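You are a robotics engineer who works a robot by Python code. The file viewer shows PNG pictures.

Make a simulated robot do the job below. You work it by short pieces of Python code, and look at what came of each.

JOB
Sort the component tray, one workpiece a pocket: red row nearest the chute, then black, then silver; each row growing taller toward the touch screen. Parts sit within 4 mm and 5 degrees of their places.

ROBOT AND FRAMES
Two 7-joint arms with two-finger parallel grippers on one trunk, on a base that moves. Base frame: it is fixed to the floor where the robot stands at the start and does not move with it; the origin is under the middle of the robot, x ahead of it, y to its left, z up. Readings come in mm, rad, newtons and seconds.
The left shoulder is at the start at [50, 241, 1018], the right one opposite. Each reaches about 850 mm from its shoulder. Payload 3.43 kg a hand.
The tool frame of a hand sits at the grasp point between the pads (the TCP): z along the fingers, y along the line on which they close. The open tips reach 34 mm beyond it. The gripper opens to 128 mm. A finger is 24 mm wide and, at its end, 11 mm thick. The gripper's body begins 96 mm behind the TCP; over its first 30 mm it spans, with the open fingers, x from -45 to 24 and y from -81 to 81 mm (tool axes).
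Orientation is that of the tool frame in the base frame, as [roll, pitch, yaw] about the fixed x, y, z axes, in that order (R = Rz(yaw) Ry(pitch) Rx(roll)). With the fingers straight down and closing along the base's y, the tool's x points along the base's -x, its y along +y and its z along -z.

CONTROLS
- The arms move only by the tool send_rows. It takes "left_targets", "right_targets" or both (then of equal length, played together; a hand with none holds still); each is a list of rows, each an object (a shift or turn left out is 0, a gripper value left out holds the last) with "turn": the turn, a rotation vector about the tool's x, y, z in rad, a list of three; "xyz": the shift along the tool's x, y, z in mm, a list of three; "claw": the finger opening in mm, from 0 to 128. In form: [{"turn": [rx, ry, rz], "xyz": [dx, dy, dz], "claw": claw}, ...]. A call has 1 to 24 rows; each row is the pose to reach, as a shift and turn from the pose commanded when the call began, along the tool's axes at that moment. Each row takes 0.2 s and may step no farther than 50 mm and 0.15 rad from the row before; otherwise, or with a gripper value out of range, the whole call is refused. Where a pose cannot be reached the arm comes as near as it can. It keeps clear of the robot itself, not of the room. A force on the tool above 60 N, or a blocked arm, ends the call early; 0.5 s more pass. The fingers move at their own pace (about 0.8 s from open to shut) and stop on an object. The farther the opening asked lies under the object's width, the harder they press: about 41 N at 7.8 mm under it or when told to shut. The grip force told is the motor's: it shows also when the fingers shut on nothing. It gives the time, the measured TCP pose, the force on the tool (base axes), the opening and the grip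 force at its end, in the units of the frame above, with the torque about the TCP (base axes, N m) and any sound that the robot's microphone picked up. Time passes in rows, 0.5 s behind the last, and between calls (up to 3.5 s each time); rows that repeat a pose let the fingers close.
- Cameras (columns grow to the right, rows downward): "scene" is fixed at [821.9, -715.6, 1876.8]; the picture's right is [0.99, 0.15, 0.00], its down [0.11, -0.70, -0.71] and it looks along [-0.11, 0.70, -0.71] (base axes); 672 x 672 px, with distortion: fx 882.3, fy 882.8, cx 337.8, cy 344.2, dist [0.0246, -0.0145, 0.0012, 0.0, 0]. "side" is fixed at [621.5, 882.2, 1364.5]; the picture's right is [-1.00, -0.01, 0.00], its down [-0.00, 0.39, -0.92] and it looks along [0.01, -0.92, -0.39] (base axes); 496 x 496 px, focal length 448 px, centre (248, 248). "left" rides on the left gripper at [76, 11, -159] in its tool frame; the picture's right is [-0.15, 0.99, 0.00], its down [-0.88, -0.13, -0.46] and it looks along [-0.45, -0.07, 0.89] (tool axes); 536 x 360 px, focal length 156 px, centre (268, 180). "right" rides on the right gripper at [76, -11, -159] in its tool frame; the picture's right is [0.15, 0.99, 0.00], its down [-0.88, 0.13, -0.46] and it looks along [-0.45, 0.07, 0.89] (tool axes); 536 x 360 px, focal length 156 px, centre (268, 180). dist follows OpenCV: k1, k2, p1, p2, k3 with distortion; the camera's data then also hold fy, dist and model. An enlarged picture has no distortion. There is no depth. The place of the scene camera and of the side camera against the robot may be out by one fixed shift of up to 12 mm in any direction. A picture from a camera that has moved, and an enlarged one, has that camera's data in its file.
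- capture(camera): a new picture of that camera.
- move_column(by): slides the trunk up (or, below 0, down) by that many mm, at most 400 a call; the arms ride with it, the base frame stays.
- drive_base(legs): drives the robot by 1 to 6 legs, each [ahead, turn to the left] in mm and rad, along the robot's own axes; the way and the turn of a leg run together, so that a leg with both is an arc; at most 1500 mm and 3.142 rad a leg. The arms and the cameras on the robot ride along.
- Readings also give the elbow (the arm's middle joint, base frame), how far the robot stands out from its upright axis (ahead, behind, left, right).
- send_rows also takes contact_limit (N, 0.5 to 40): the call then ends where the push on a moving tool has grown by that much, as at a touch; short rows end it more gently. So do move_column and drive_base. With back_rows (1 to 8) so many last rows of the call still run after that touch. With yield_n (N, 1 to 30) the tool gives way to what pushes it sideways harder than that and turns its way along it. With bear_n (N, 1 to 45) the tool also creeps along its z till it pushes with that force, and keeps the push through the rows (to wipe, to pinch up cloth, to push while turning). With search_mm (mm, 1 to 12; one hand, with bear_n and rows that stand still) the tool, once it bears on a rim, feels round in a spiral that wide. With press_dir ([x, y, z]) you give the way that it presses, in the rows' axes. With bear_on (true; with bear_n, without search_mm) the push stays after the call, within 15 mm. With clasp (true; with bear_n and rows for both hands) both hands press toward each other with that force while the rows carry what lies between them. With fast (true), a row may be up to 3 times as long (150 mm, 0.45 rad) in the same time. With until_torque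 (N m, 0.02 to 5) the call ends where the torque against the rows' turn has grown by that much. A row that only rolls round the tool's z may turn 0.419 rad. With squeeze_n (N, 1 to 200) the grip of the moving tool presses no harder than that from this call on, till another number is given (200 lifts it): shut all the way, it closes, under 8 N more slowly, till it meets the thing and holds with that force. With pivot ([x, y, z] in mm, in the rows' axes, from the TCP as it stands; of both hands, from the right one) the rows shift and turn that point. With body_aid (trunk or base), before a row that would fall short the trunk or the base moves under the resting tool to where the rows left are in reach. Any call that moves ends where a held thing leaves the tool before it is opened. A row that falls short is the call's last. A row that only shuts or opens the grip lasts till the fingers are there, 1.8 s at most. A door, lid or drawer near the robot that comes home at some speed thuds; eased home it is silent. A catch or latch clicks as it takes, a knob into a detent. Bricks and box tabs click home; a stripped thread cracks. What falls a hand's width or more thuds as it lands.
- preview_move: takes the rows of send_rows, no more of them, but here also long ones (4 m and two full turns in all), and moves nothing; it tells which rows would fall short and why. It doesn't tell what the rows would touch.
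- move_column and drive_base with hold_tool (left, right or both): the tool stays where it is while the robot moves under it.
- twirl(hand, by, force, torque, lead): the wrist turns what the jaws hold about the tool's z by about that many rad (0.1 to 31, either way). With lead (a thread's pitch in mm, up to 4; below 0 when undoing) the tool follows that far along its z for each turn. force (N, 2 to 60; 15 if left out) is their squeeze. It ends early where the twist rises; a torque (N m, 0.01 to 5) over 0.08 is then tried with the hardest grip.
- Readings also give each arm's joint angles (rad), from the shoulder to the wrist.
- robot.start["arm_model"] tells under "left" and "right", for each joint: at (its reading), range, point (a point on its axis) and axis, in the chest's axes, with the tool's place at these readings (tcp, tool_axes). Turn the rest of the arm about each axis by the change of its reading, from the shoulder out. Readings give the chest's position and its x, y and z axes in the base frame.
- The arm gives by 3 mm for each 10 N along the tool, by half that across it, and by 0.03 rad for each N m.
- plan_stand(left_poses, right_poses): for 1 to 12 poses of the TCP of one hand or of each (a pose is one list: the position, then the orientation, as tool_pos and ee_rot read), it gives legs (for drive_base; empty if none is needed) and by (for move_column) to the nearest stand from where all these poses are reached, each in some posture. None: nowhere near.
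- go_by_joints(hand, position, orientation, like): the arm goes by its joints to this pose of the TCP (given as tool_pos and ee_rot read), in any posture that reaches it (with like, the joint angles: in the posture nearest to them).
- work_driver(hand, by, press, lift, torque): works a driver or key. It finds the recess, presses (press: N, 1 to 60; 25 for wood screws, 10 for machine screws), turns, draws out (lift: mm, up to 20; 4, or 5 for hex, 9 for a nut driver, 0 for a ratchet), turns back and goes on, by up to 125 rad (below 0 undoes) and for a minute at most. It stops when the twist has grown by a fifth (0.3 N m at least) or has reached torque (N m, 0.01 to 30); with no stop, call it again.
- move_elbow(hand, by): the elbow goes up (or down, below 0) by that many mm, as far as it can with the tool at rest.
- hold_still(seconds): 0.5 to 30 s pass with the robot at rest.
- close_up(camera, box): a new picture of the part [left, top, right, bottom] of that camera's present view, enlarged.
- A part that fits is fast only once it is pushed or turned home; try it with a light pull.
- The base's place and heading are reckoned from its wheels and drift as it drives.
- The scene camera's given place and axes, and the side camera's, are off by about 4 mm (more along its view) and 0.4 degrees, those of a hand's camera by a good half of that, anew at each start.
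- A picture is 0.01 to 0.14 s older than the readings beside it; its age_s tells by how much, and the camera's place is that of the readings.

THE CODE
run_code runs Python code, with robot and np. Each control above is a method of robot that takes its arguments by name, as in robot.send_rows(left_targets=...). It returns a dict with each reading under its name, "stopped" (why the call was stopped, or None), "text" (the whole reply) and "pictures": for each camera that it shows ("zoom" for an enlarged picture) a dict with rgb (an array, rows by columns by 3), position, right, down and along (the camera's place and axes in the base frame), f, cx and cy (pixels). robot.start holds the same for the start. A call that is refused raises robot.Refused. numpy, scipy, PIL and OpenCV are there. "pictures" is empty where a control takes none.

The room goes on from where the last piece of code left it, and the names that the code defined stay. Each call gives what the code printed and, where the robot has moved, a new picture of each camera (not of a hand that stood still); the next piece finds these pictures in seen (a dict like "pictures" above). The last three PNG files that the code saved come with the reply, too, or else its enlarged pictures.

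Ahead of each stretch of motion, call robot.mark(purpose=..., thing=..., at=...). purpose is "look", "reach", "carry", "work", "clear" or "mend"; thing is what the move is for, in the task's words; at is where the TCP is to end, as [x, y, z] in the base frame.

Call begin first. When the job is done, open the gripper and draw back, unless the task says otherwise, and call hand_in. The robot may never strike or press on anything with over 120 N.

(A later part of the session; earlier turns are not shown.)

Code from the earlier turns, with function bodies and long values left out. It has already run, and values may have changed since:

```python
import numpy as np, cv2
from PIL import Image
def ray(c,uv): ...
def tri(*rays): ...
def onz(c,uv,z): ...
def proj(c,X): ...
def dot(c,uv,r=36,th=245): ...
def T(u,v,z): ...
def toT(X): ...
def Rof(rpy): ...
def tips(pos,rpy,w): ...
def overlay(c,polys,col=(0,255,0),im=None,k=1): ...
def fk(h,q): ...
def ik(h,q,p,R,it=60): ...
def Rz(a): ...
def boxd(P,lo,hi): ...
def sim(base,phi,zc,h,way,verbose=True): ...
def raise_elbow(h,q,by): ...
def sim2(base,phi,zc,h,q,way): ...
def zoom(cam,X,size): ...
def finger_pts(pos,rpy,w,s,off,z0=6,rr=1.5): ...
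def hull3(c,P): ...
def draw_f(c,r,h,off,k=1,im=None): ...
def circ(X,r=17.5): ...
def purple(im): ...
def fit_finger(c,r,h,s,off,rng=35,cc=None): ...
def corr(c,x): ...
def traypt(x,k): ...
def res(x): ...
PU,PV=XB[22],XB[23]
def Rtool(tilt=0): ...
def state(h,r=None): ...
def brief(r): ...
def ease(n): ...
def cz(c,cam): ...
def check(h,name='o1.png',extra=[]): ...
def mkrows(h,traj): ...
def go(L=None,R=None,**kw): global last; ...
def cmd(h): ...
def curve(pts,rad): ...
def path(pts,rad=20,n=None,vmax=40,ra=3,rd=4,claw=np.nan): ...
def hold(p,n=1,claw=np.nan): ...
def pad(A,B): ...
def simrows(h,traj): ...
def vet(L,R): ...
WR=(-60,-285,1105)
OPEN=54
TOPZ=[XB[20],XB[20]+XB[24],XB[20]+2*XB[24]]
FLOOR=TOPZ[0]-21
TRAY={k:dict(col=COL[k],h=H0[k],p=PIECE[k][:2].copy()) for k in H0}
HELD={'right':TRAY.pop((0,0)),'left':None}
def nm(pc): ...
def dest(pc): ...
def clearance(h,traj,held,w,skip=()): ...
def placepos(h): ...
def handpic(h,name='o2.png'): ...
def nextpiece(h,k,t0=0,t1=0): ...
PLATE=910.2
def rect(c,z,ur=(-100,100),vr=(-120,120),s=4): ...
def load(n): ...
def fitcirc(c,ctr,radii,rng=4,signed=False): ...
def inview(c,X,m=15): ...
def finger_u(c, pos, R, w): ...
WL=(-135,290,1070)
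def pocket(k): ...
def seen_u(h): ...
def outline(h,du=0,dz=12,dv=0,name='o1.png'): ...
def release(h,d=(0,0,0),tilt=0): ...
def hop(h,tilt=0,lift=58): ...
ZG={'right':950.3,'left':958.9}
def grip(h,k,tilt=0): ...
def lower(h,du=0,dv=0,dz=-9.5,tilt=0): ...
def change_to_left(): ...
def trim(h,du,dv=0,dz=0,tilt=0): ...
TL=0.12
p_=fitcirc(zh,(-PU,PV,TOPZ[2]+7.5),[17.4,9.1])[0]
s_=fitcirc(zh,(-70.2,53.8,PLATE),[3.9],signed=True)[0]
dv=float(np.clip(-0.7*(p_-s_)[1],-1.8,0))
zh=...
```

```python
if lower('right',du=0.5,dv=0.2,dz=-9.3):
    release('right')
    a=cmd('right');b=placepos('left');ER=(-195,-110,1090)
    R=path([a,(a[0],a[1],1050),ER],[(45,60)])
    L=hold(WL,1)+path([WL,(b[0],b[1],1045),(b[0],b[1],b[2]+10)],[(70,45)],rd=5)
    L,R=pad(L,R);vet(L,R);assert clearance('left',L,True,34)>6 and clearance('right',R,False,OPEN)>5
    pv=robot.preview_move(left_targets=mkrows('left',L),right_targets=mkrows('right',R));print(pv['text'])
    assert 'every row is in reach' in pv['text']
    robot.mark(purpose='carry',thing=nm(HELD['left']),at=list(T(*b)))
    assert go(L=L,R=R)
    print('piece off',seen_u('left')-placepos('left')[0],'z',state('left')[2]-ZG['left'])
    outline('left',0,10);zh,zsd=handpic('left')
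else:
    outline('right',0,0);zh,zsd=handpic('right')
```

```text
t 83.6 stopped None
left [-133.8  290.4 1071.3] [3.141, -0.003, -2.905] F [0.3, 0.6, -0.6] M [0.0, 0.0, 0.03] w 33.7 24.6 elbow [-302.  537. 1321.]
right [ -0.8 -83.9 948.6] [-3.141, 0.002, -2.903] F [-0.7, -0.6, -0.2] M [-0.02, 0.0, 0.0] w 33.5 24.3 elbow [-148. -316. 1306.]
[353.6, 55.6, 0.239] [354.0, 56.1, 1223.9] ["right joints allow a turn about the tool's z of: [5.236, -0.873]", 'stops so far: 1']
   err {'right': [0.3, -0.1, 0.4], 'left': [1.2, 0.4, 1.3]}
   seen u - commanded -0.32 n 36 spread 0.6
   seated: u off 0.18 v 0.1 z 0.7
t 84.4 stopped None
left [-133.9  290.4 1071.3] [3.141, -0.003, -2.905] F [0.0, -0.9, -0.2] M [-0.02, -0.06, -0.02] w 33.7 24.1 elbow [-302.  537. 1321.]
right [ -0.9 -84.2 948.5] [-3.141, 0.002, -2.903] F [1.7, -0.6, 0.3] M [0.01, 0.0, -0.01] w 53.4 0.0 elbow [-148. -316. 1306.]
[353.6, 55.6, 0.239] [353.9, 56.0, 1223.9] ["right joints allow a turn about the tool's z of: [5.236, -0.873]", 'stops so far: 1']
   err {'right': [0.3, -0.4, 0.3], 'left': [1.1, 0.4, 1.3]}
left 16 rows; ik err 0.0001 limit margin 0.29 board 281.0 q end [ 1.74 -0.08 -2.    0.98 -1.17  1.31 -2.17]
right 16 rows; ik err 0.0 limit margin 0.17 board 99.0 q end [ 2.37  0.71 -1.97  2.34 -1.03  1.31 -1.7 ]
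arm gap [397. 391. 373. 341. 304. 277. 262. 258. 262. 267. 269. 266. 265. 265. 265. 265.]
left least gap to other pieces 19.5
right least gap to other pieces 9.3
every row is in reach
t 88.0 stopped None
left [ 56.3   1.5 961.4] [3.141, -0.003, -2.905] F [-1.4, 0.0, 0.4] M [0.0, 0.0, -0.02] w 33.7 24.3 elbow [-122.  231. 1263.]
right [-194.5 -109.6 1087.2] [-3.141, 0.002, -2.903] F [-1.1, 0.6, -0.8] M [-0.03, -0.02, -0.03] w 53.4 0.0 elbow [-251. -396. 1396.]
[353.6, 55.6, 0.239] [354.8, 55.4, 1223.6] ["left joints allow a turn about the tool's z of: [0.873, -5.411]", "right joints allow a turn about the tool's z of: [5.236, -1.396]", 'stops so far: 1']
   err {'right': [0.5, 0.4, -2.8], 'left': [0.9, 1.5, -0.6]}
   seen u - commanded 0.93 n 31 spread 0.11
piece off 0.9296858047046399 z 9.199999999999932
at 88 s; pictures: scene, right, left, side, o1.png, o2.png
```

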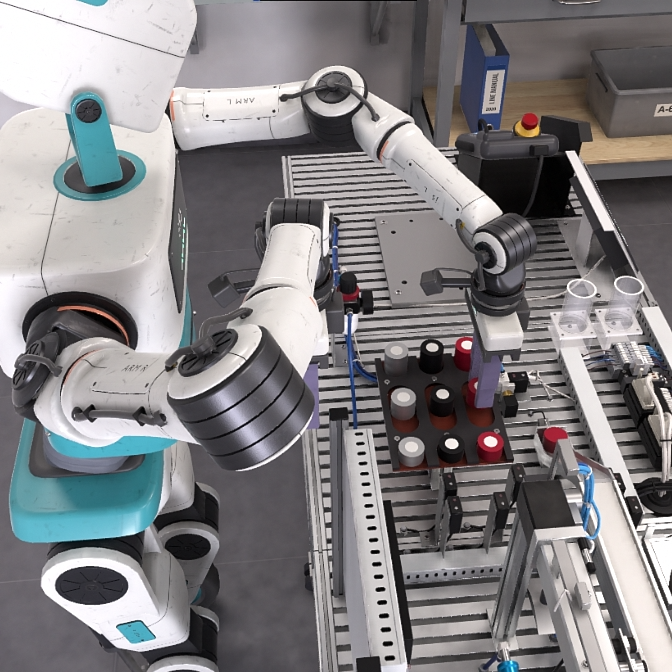

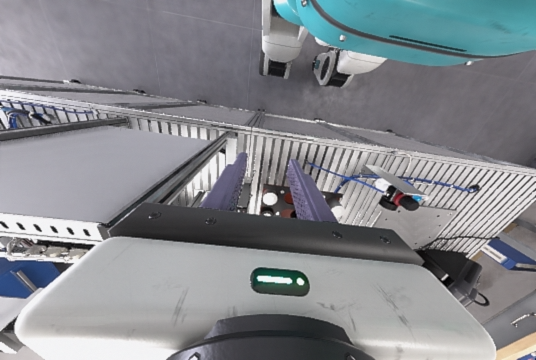

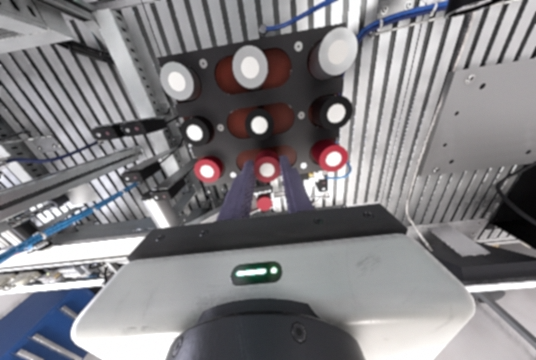

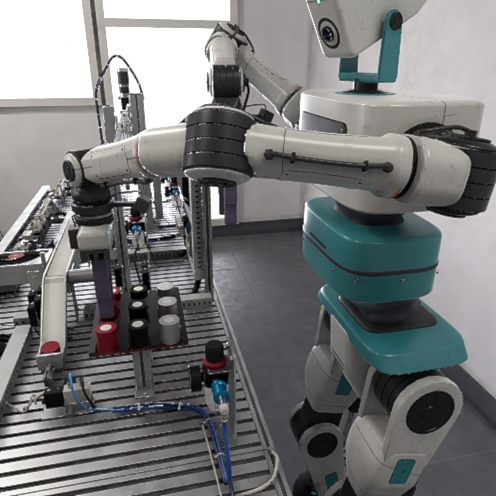

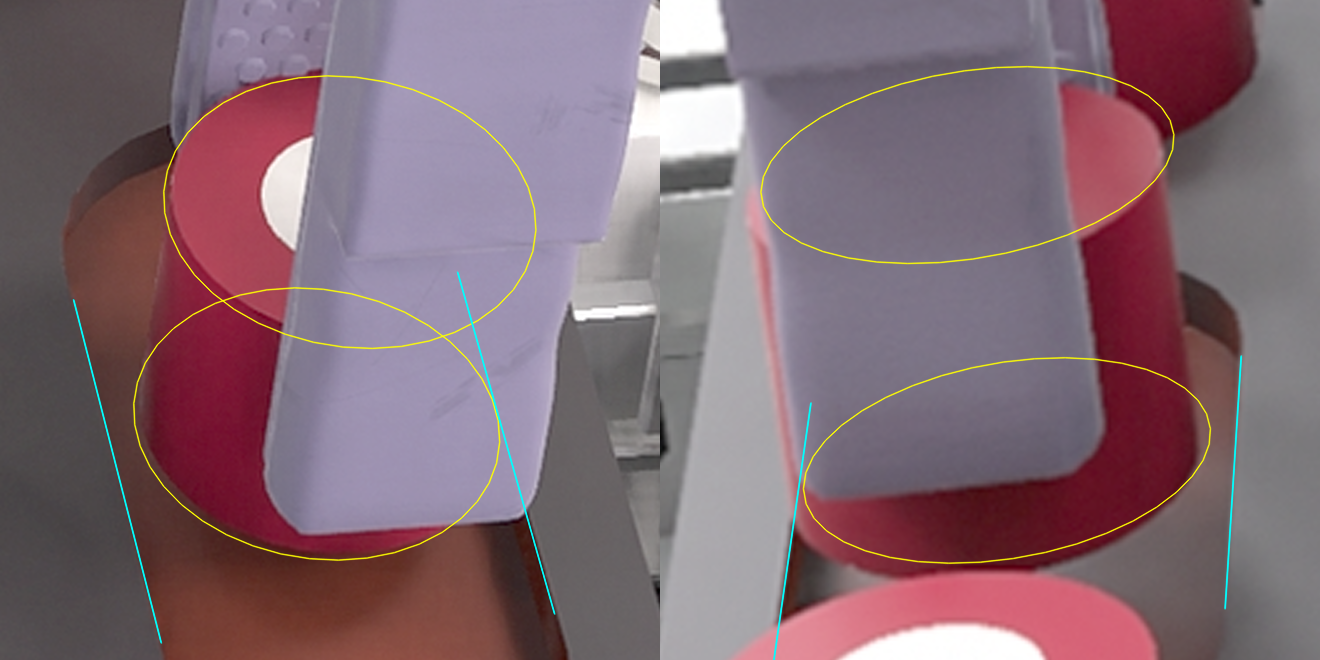

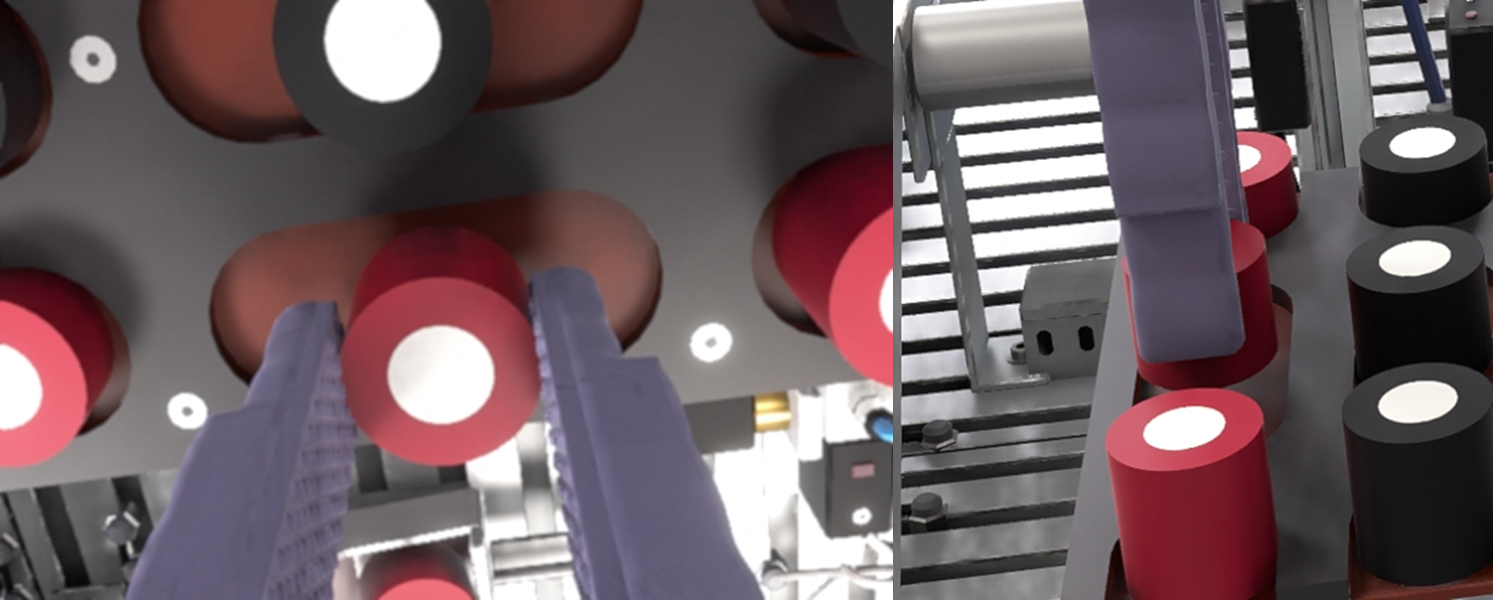

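```python
e=trim('left',-0.8,-0.9,-1.8)
ok=abs(e)<0.85 and lower('left',du=-0.5*e,dz=-8.4)
print(ok)
if ok: release('left')
def survey(skip=()):
    a=cz(robot.close_up(camera='scene',box=[365,325,525,485])['pictures']['zoom'],'scene')
    b=cz(robot.close_up(camera='side',box=[80,255,200,375])['pictures']['zoom'],'side');ex=[]
    for k in sorted(TRAY):
        if k in skip:continue
        ctr=np.array([(k[0]-1)*PU,(k[1]-1)*PV,TOPZ[TRAY[k]['h']]]);rs=[]
        for c in(a,b):
            d=fitcirc(c,ctr,[9.1,17.4],rng=7)[0];rs.append(ray(c,proj(c,T(*(ctr+[*d,0])))))
        X,e=tri(*rs);print(k,nm(TRAY[k]),'off',(toT(X)-ctr).round(1),'ray gap',round(e[0],2))
        ex+=[circ(X,17.4),circ(np.r_[X[:2],FLOOR],17.4)]
    Image.fromarray(np.hstack([overlay(a,ex,(255,255,0)),overlay(b,ex,(255,255,0),k=672/496)])).save('o3.png')
    return a,b
survey(skip=[(2,1)]);handpic('left');
```

```text
t 88.5 stopped None
left [ 55.5   0.1 960.2] [3.141, -0.003, -2.905] F [0.2, 0.1, -0.7] M [0.0, 0.01, -0.03] w 33.7 24.3 elbow [-125.  231. 1263.]
right [-194.5 -109.6 1087.2] [-3.141, 0.002, -2.903] F [0.3, 0.4, -0.1] M [0.0, 0.04, -0.01] w 53.4 0.0 elbow [-251. -396. 1396.]
[353.6, 55.6, 0.239] [354.7, 55.5, 1223.6] ["left joints allow a turn about the tool's z of: [0.873, -5.411]", 'stops so far: 1']
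   err {'right': [0.5, 0.4, -2.8], 'left': [0.9, 1.0, 0.0]}
   seen u - commanded 0.87 n 32 spread 0.13
piece off 0.07 v 0.1 z 8.0
t 89.4 stopped None
left [ 56.4  -0.3 953.8] [3.141, -0.003, -2.905] F [0.1, 1.0, 0.3] M [0.01, 0.0, -0.02] w 33.7 23.7 elbow [-122.  228. 1260.]
right [-194.6 -109.6 1087.3] [-3.141, 0.002, -2.903] F [0.4, 0.1, 1.7] M [0.02, -0.02, 0.01] w 53.4 0.0 elbow [-251. -396. 1396.]
[353.6, 55.6, 0.239] [354.6, 55.5, 1223.6] ["left joints allow a turn about the tool's z of: [0.873, -5.411]", 'stops so far: 1']
   err {'right': [0.4, 0.4, -2.7], 'left': [1.9, 0.6, 2.0]}
   seen u - commanded -0.32 n 33 spread 0.18
   seated: u off -1.16 v -0.3 z 1.6
True
t 90.2 stopped None
left [ 55.7   0.4 951. ] [3.141, -0.003, -2.905] F [-0.8, 0.0, -0.4] M [-0.02, 0.01, -0.02] w 53.6 0.1 elbow [-122.  228. 1260.]
right [-194.5 -109.6 1087.2] [-3.141, 0.002, -2.903] F [1.4, -0.2, 0.4] M [0.0, 0.01, -0.01] w 53.4 0.0 elbow [-251. -396. 1396.]
[353.6, 55.5, 0.239] [354.8, 55.5, 1223.5] ["left joints allow a turn about the tool's z of: [0.873, -5.411]", 'stops so far: 1']
   err {'right': [0.5, 0.4, -2.8], 'left': [1.1, 1.3, -0.8]}
(0, 0) silver short workpiece off [-0.7  1.  -0.2] ray gap 0.05
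(0, 1) silver medium workpiece off [-0.3 -0.2  0. ] ray gap 0.07
(0, 2) silver tall workpiece off [1.1 0.1 0. ] ray gap 0.0
(1, 0) black short workpiece off [ 0.1  0.9 -0. ] ray gap 0.01
(1, 1) black medium workpiece off [ 1.5 -0.1 -0.1] ray gap 0.04
(1, 2) black tall workpiece off [ 0.1  1.4 -0. ] ray gap 0.03
(2, 0) red short workpiece off [-1.1 -0.5  0. ] ray gap 0.07
(2, 2) red tall workpiece off [-1.6  1.2 -0.1] ray gap 0.01
at 90 s; pictures: scene, left, side, o3.png, o2.png
```

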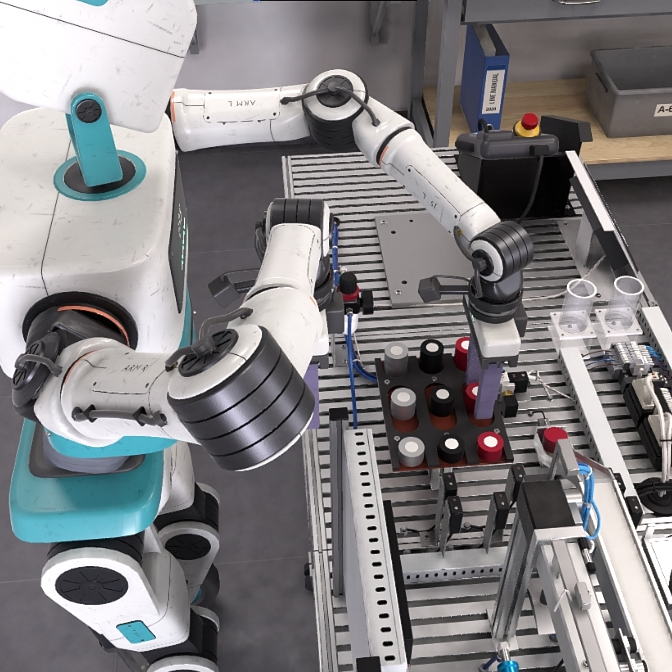

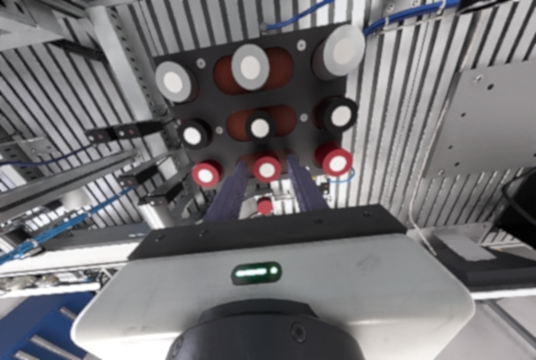

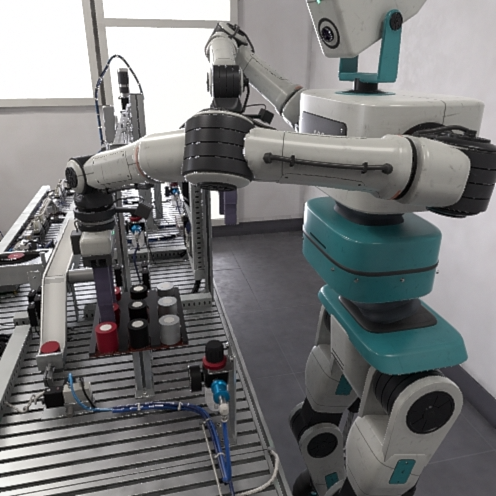

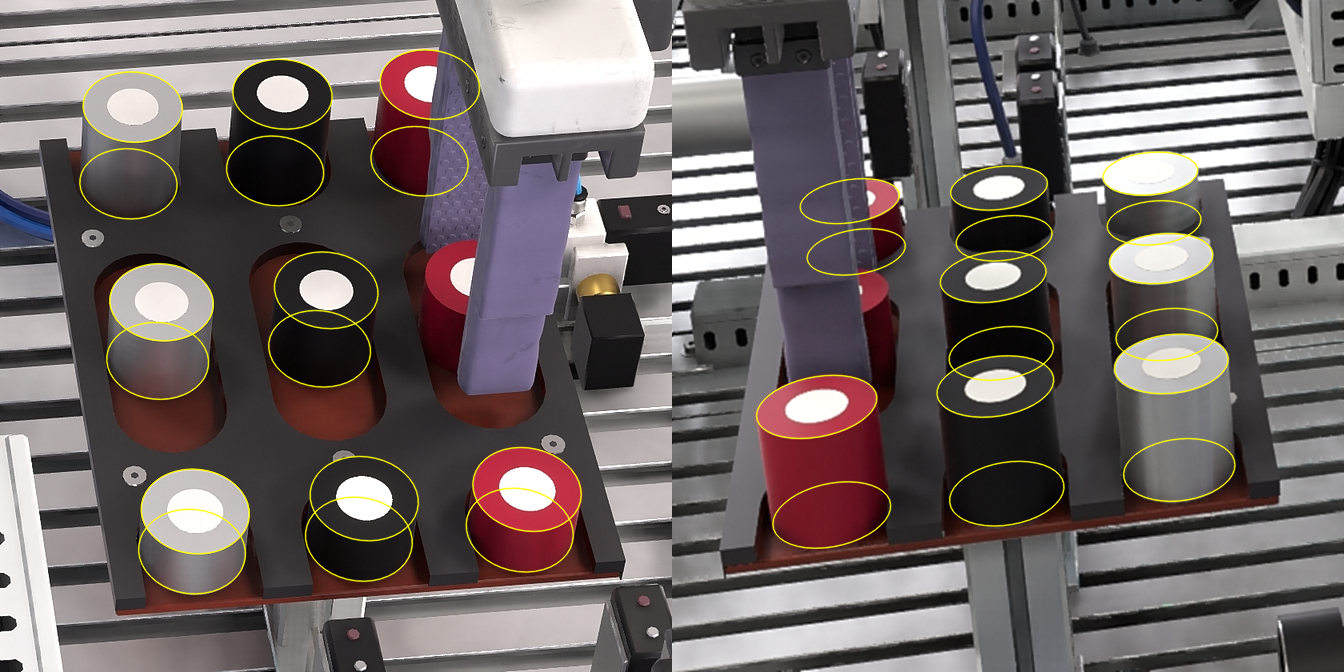

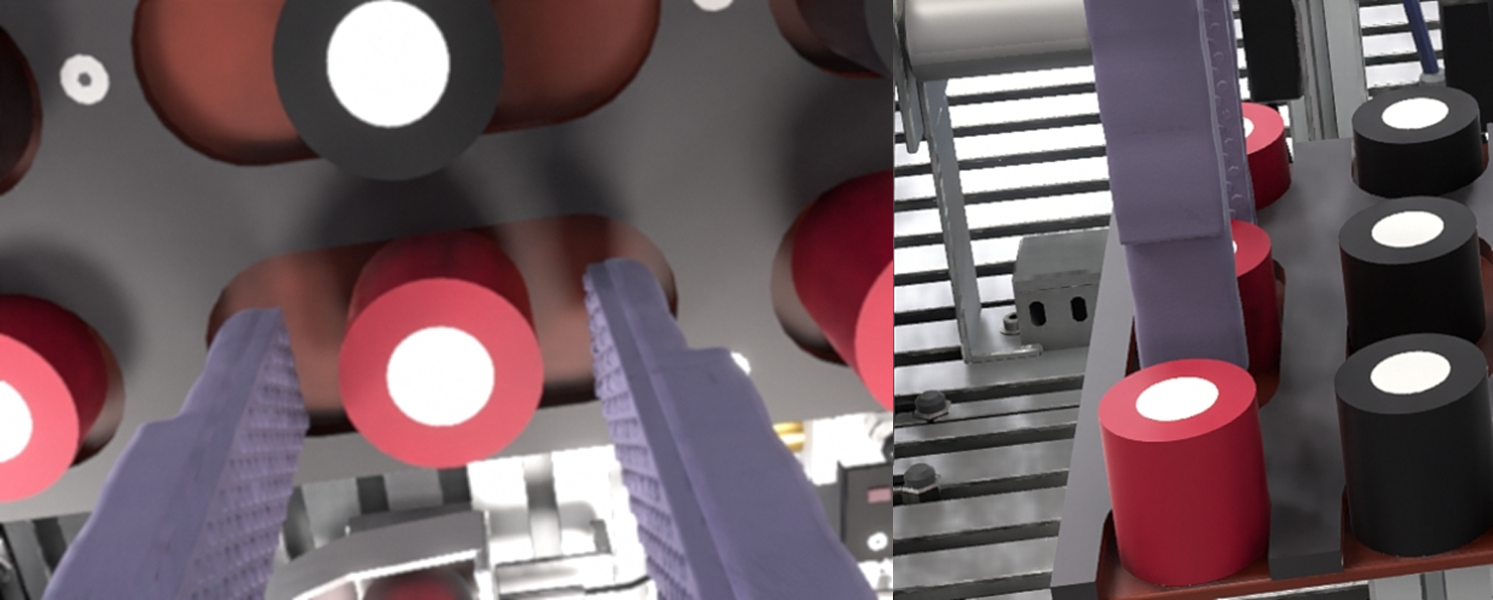

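```python
a=cmd('left');EL=(-150,250,1110)
L=path([a,(a[0],a[1],1055),EL],[(55,70)])
simrows('left',L);assert clearance('left',L,False,OPEN)>5
robot.mark(purpose='clear',thing='red medium workpiece',at=list(T(*EL)))
go(L=L)
a,b=survey()
Image.fromarray(np.hstack([a['rgb'],cv2.resize(b['rgb'],(672,672),interpolation=cv2.INTER_CUBIC)])).save('o2.png')
```

```text
left 14 rows; ik err 0.0001 limit margin 0.29 board 279.0 q end [ 2.29  0.98 -1.92  2.23 -1.1   1.55 -1.97]
left least gap to other pieces 8.6
t 93.5 stopped None
left [-150.2  251.5 1109.9] [-3.139, 0.001, -2.901] F [0.7, -0.5, -0.6] M [-0.02, 0.02, 0.02] w 53.6 0.0 elbow [-288.  518. 1347.]
right [-194.5 -109.6 1087.2] [-3.141, 0.002, -2.903] F [0.3, 0.6, 0.7] M [-0.01, 0.01, 0.02] w 53.4 0.1 elbow [-251. -396. 1396.]
[353.6, 55.5, 0.239] [354.8, 55.4, 1223.6] ["left joints allow a turn about the tool's z of: [1.047, -5.236]", 'stops so far: 1']
   err {'right': [0.5, 0.4, -2.8], 'left': [-0.2, 1.5, -0.1]}
(0, 0) silver short workpiece off [-0.7  0.9 -0.1] ray gap 0.08
(0, 1) silver medium workpiece off [-0.3 -0.2 -0. ] ray gap 0.07
(0, 2) silver tall workpiece off [1.1 0.1 0. ] ray gap 0.0
(1, 0) black short workpiece off [ 0.1  0.9 -0. ] ray gap 0.02
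(1, 1) black medium workpiece off [ 1.5 -0.1 -0.1] ray gap 0.09
(1, 2) black tall workpiece off [ 0.1  1.4 -0. ] ray gap 0.03
(2, 0) red short workpiece off [-0.9 -0.4 -0. ] ray gap 0.05
(2, 1) red medium workpiece off [-1.1  0.4 -0.1] ray gap 0.01
(2, 2) red tall workpiece off [-1.6  1.1 -0.1] ray gap 0.04
at 93 s; pictures: scene, left, side, o3.png, o2.png
```

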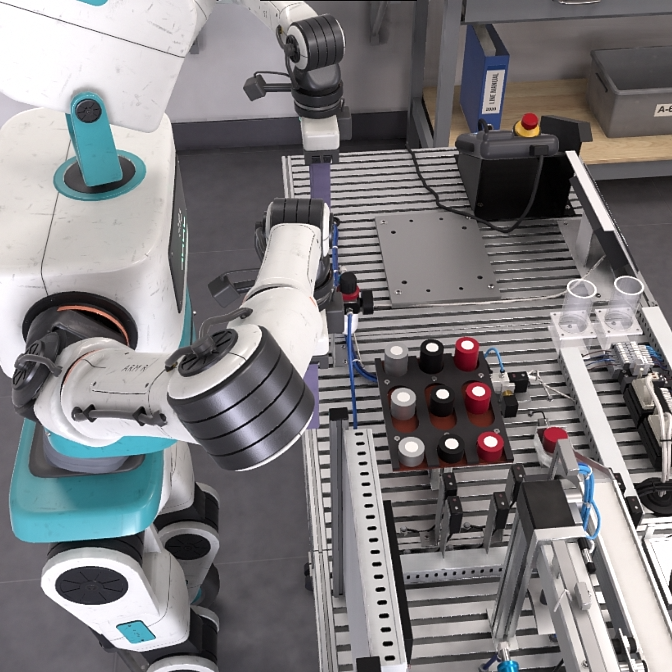

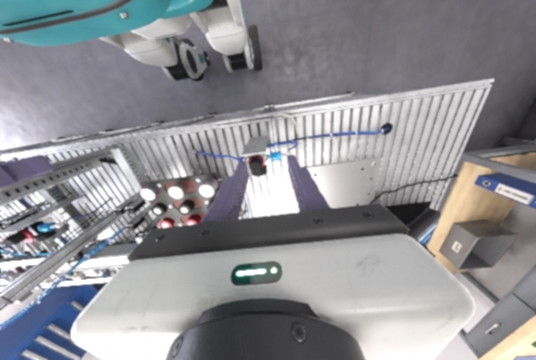

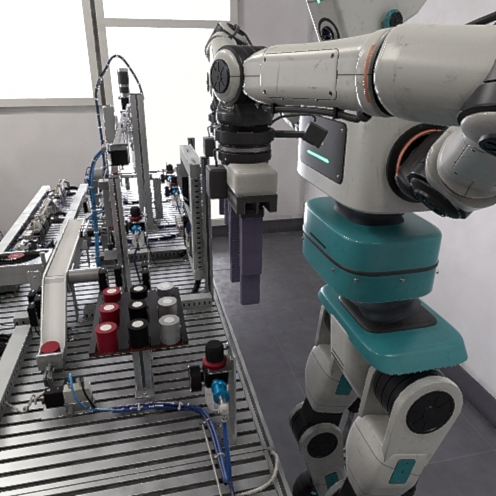

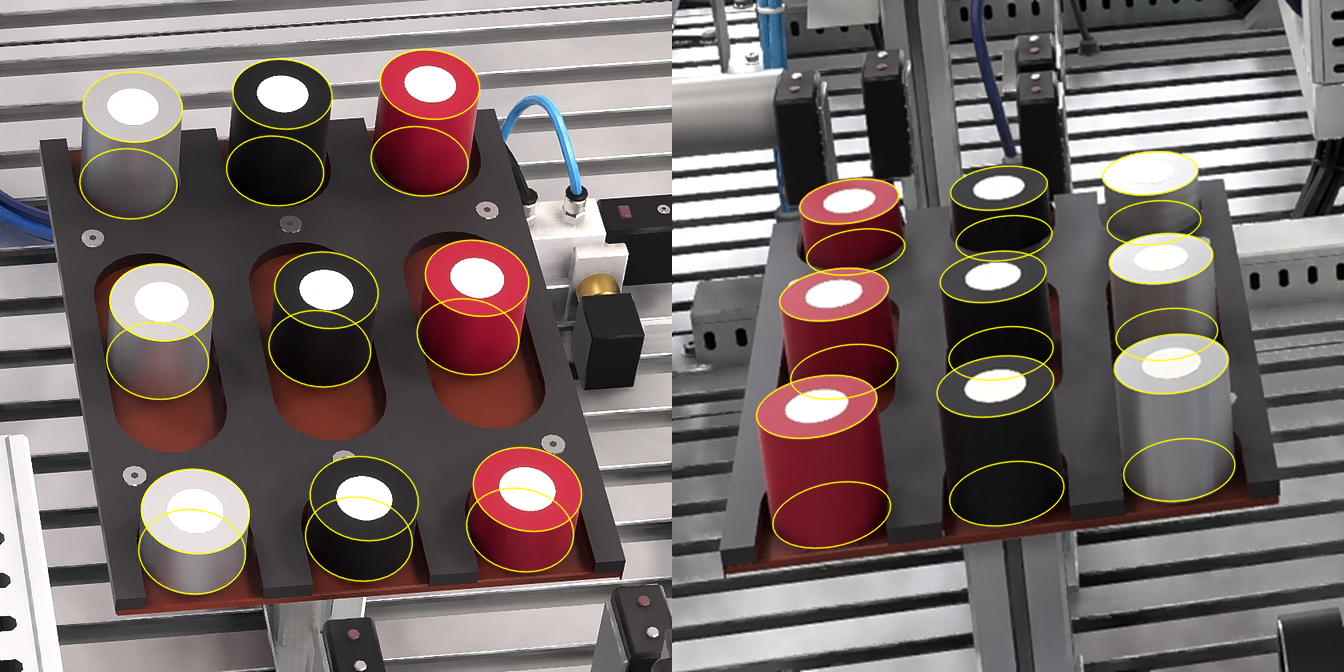

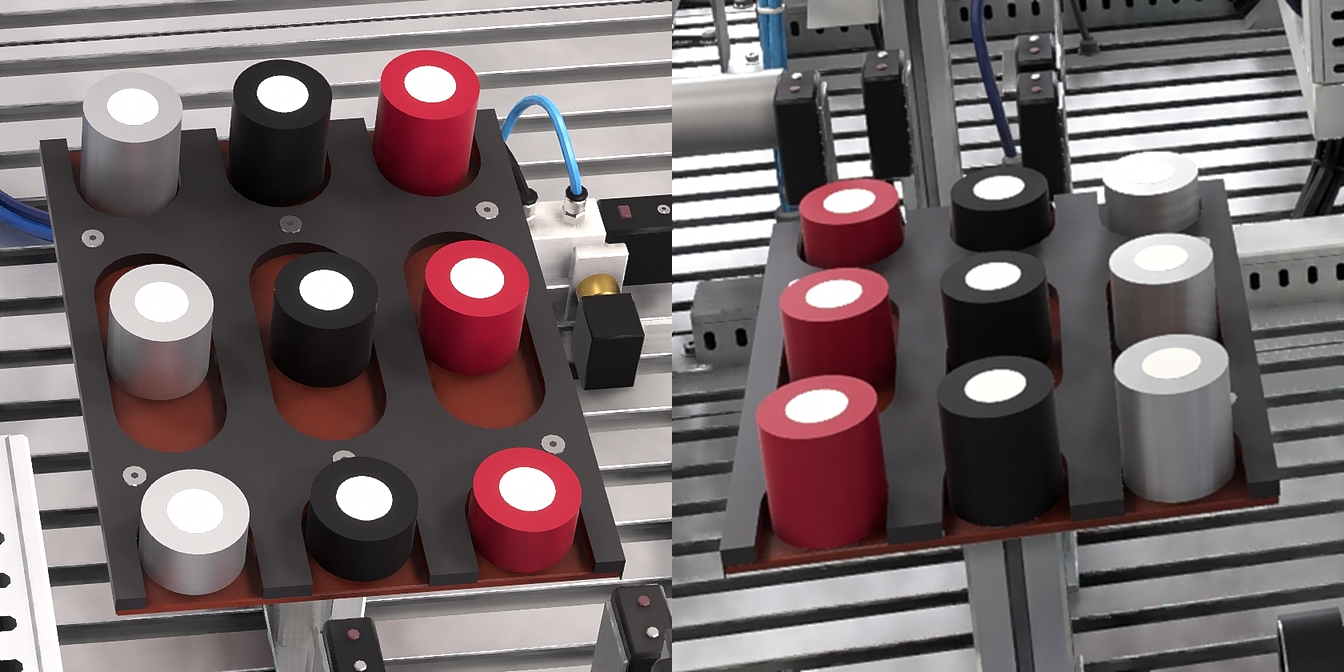

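Request:
hand_in()

```text
Handed in.
```

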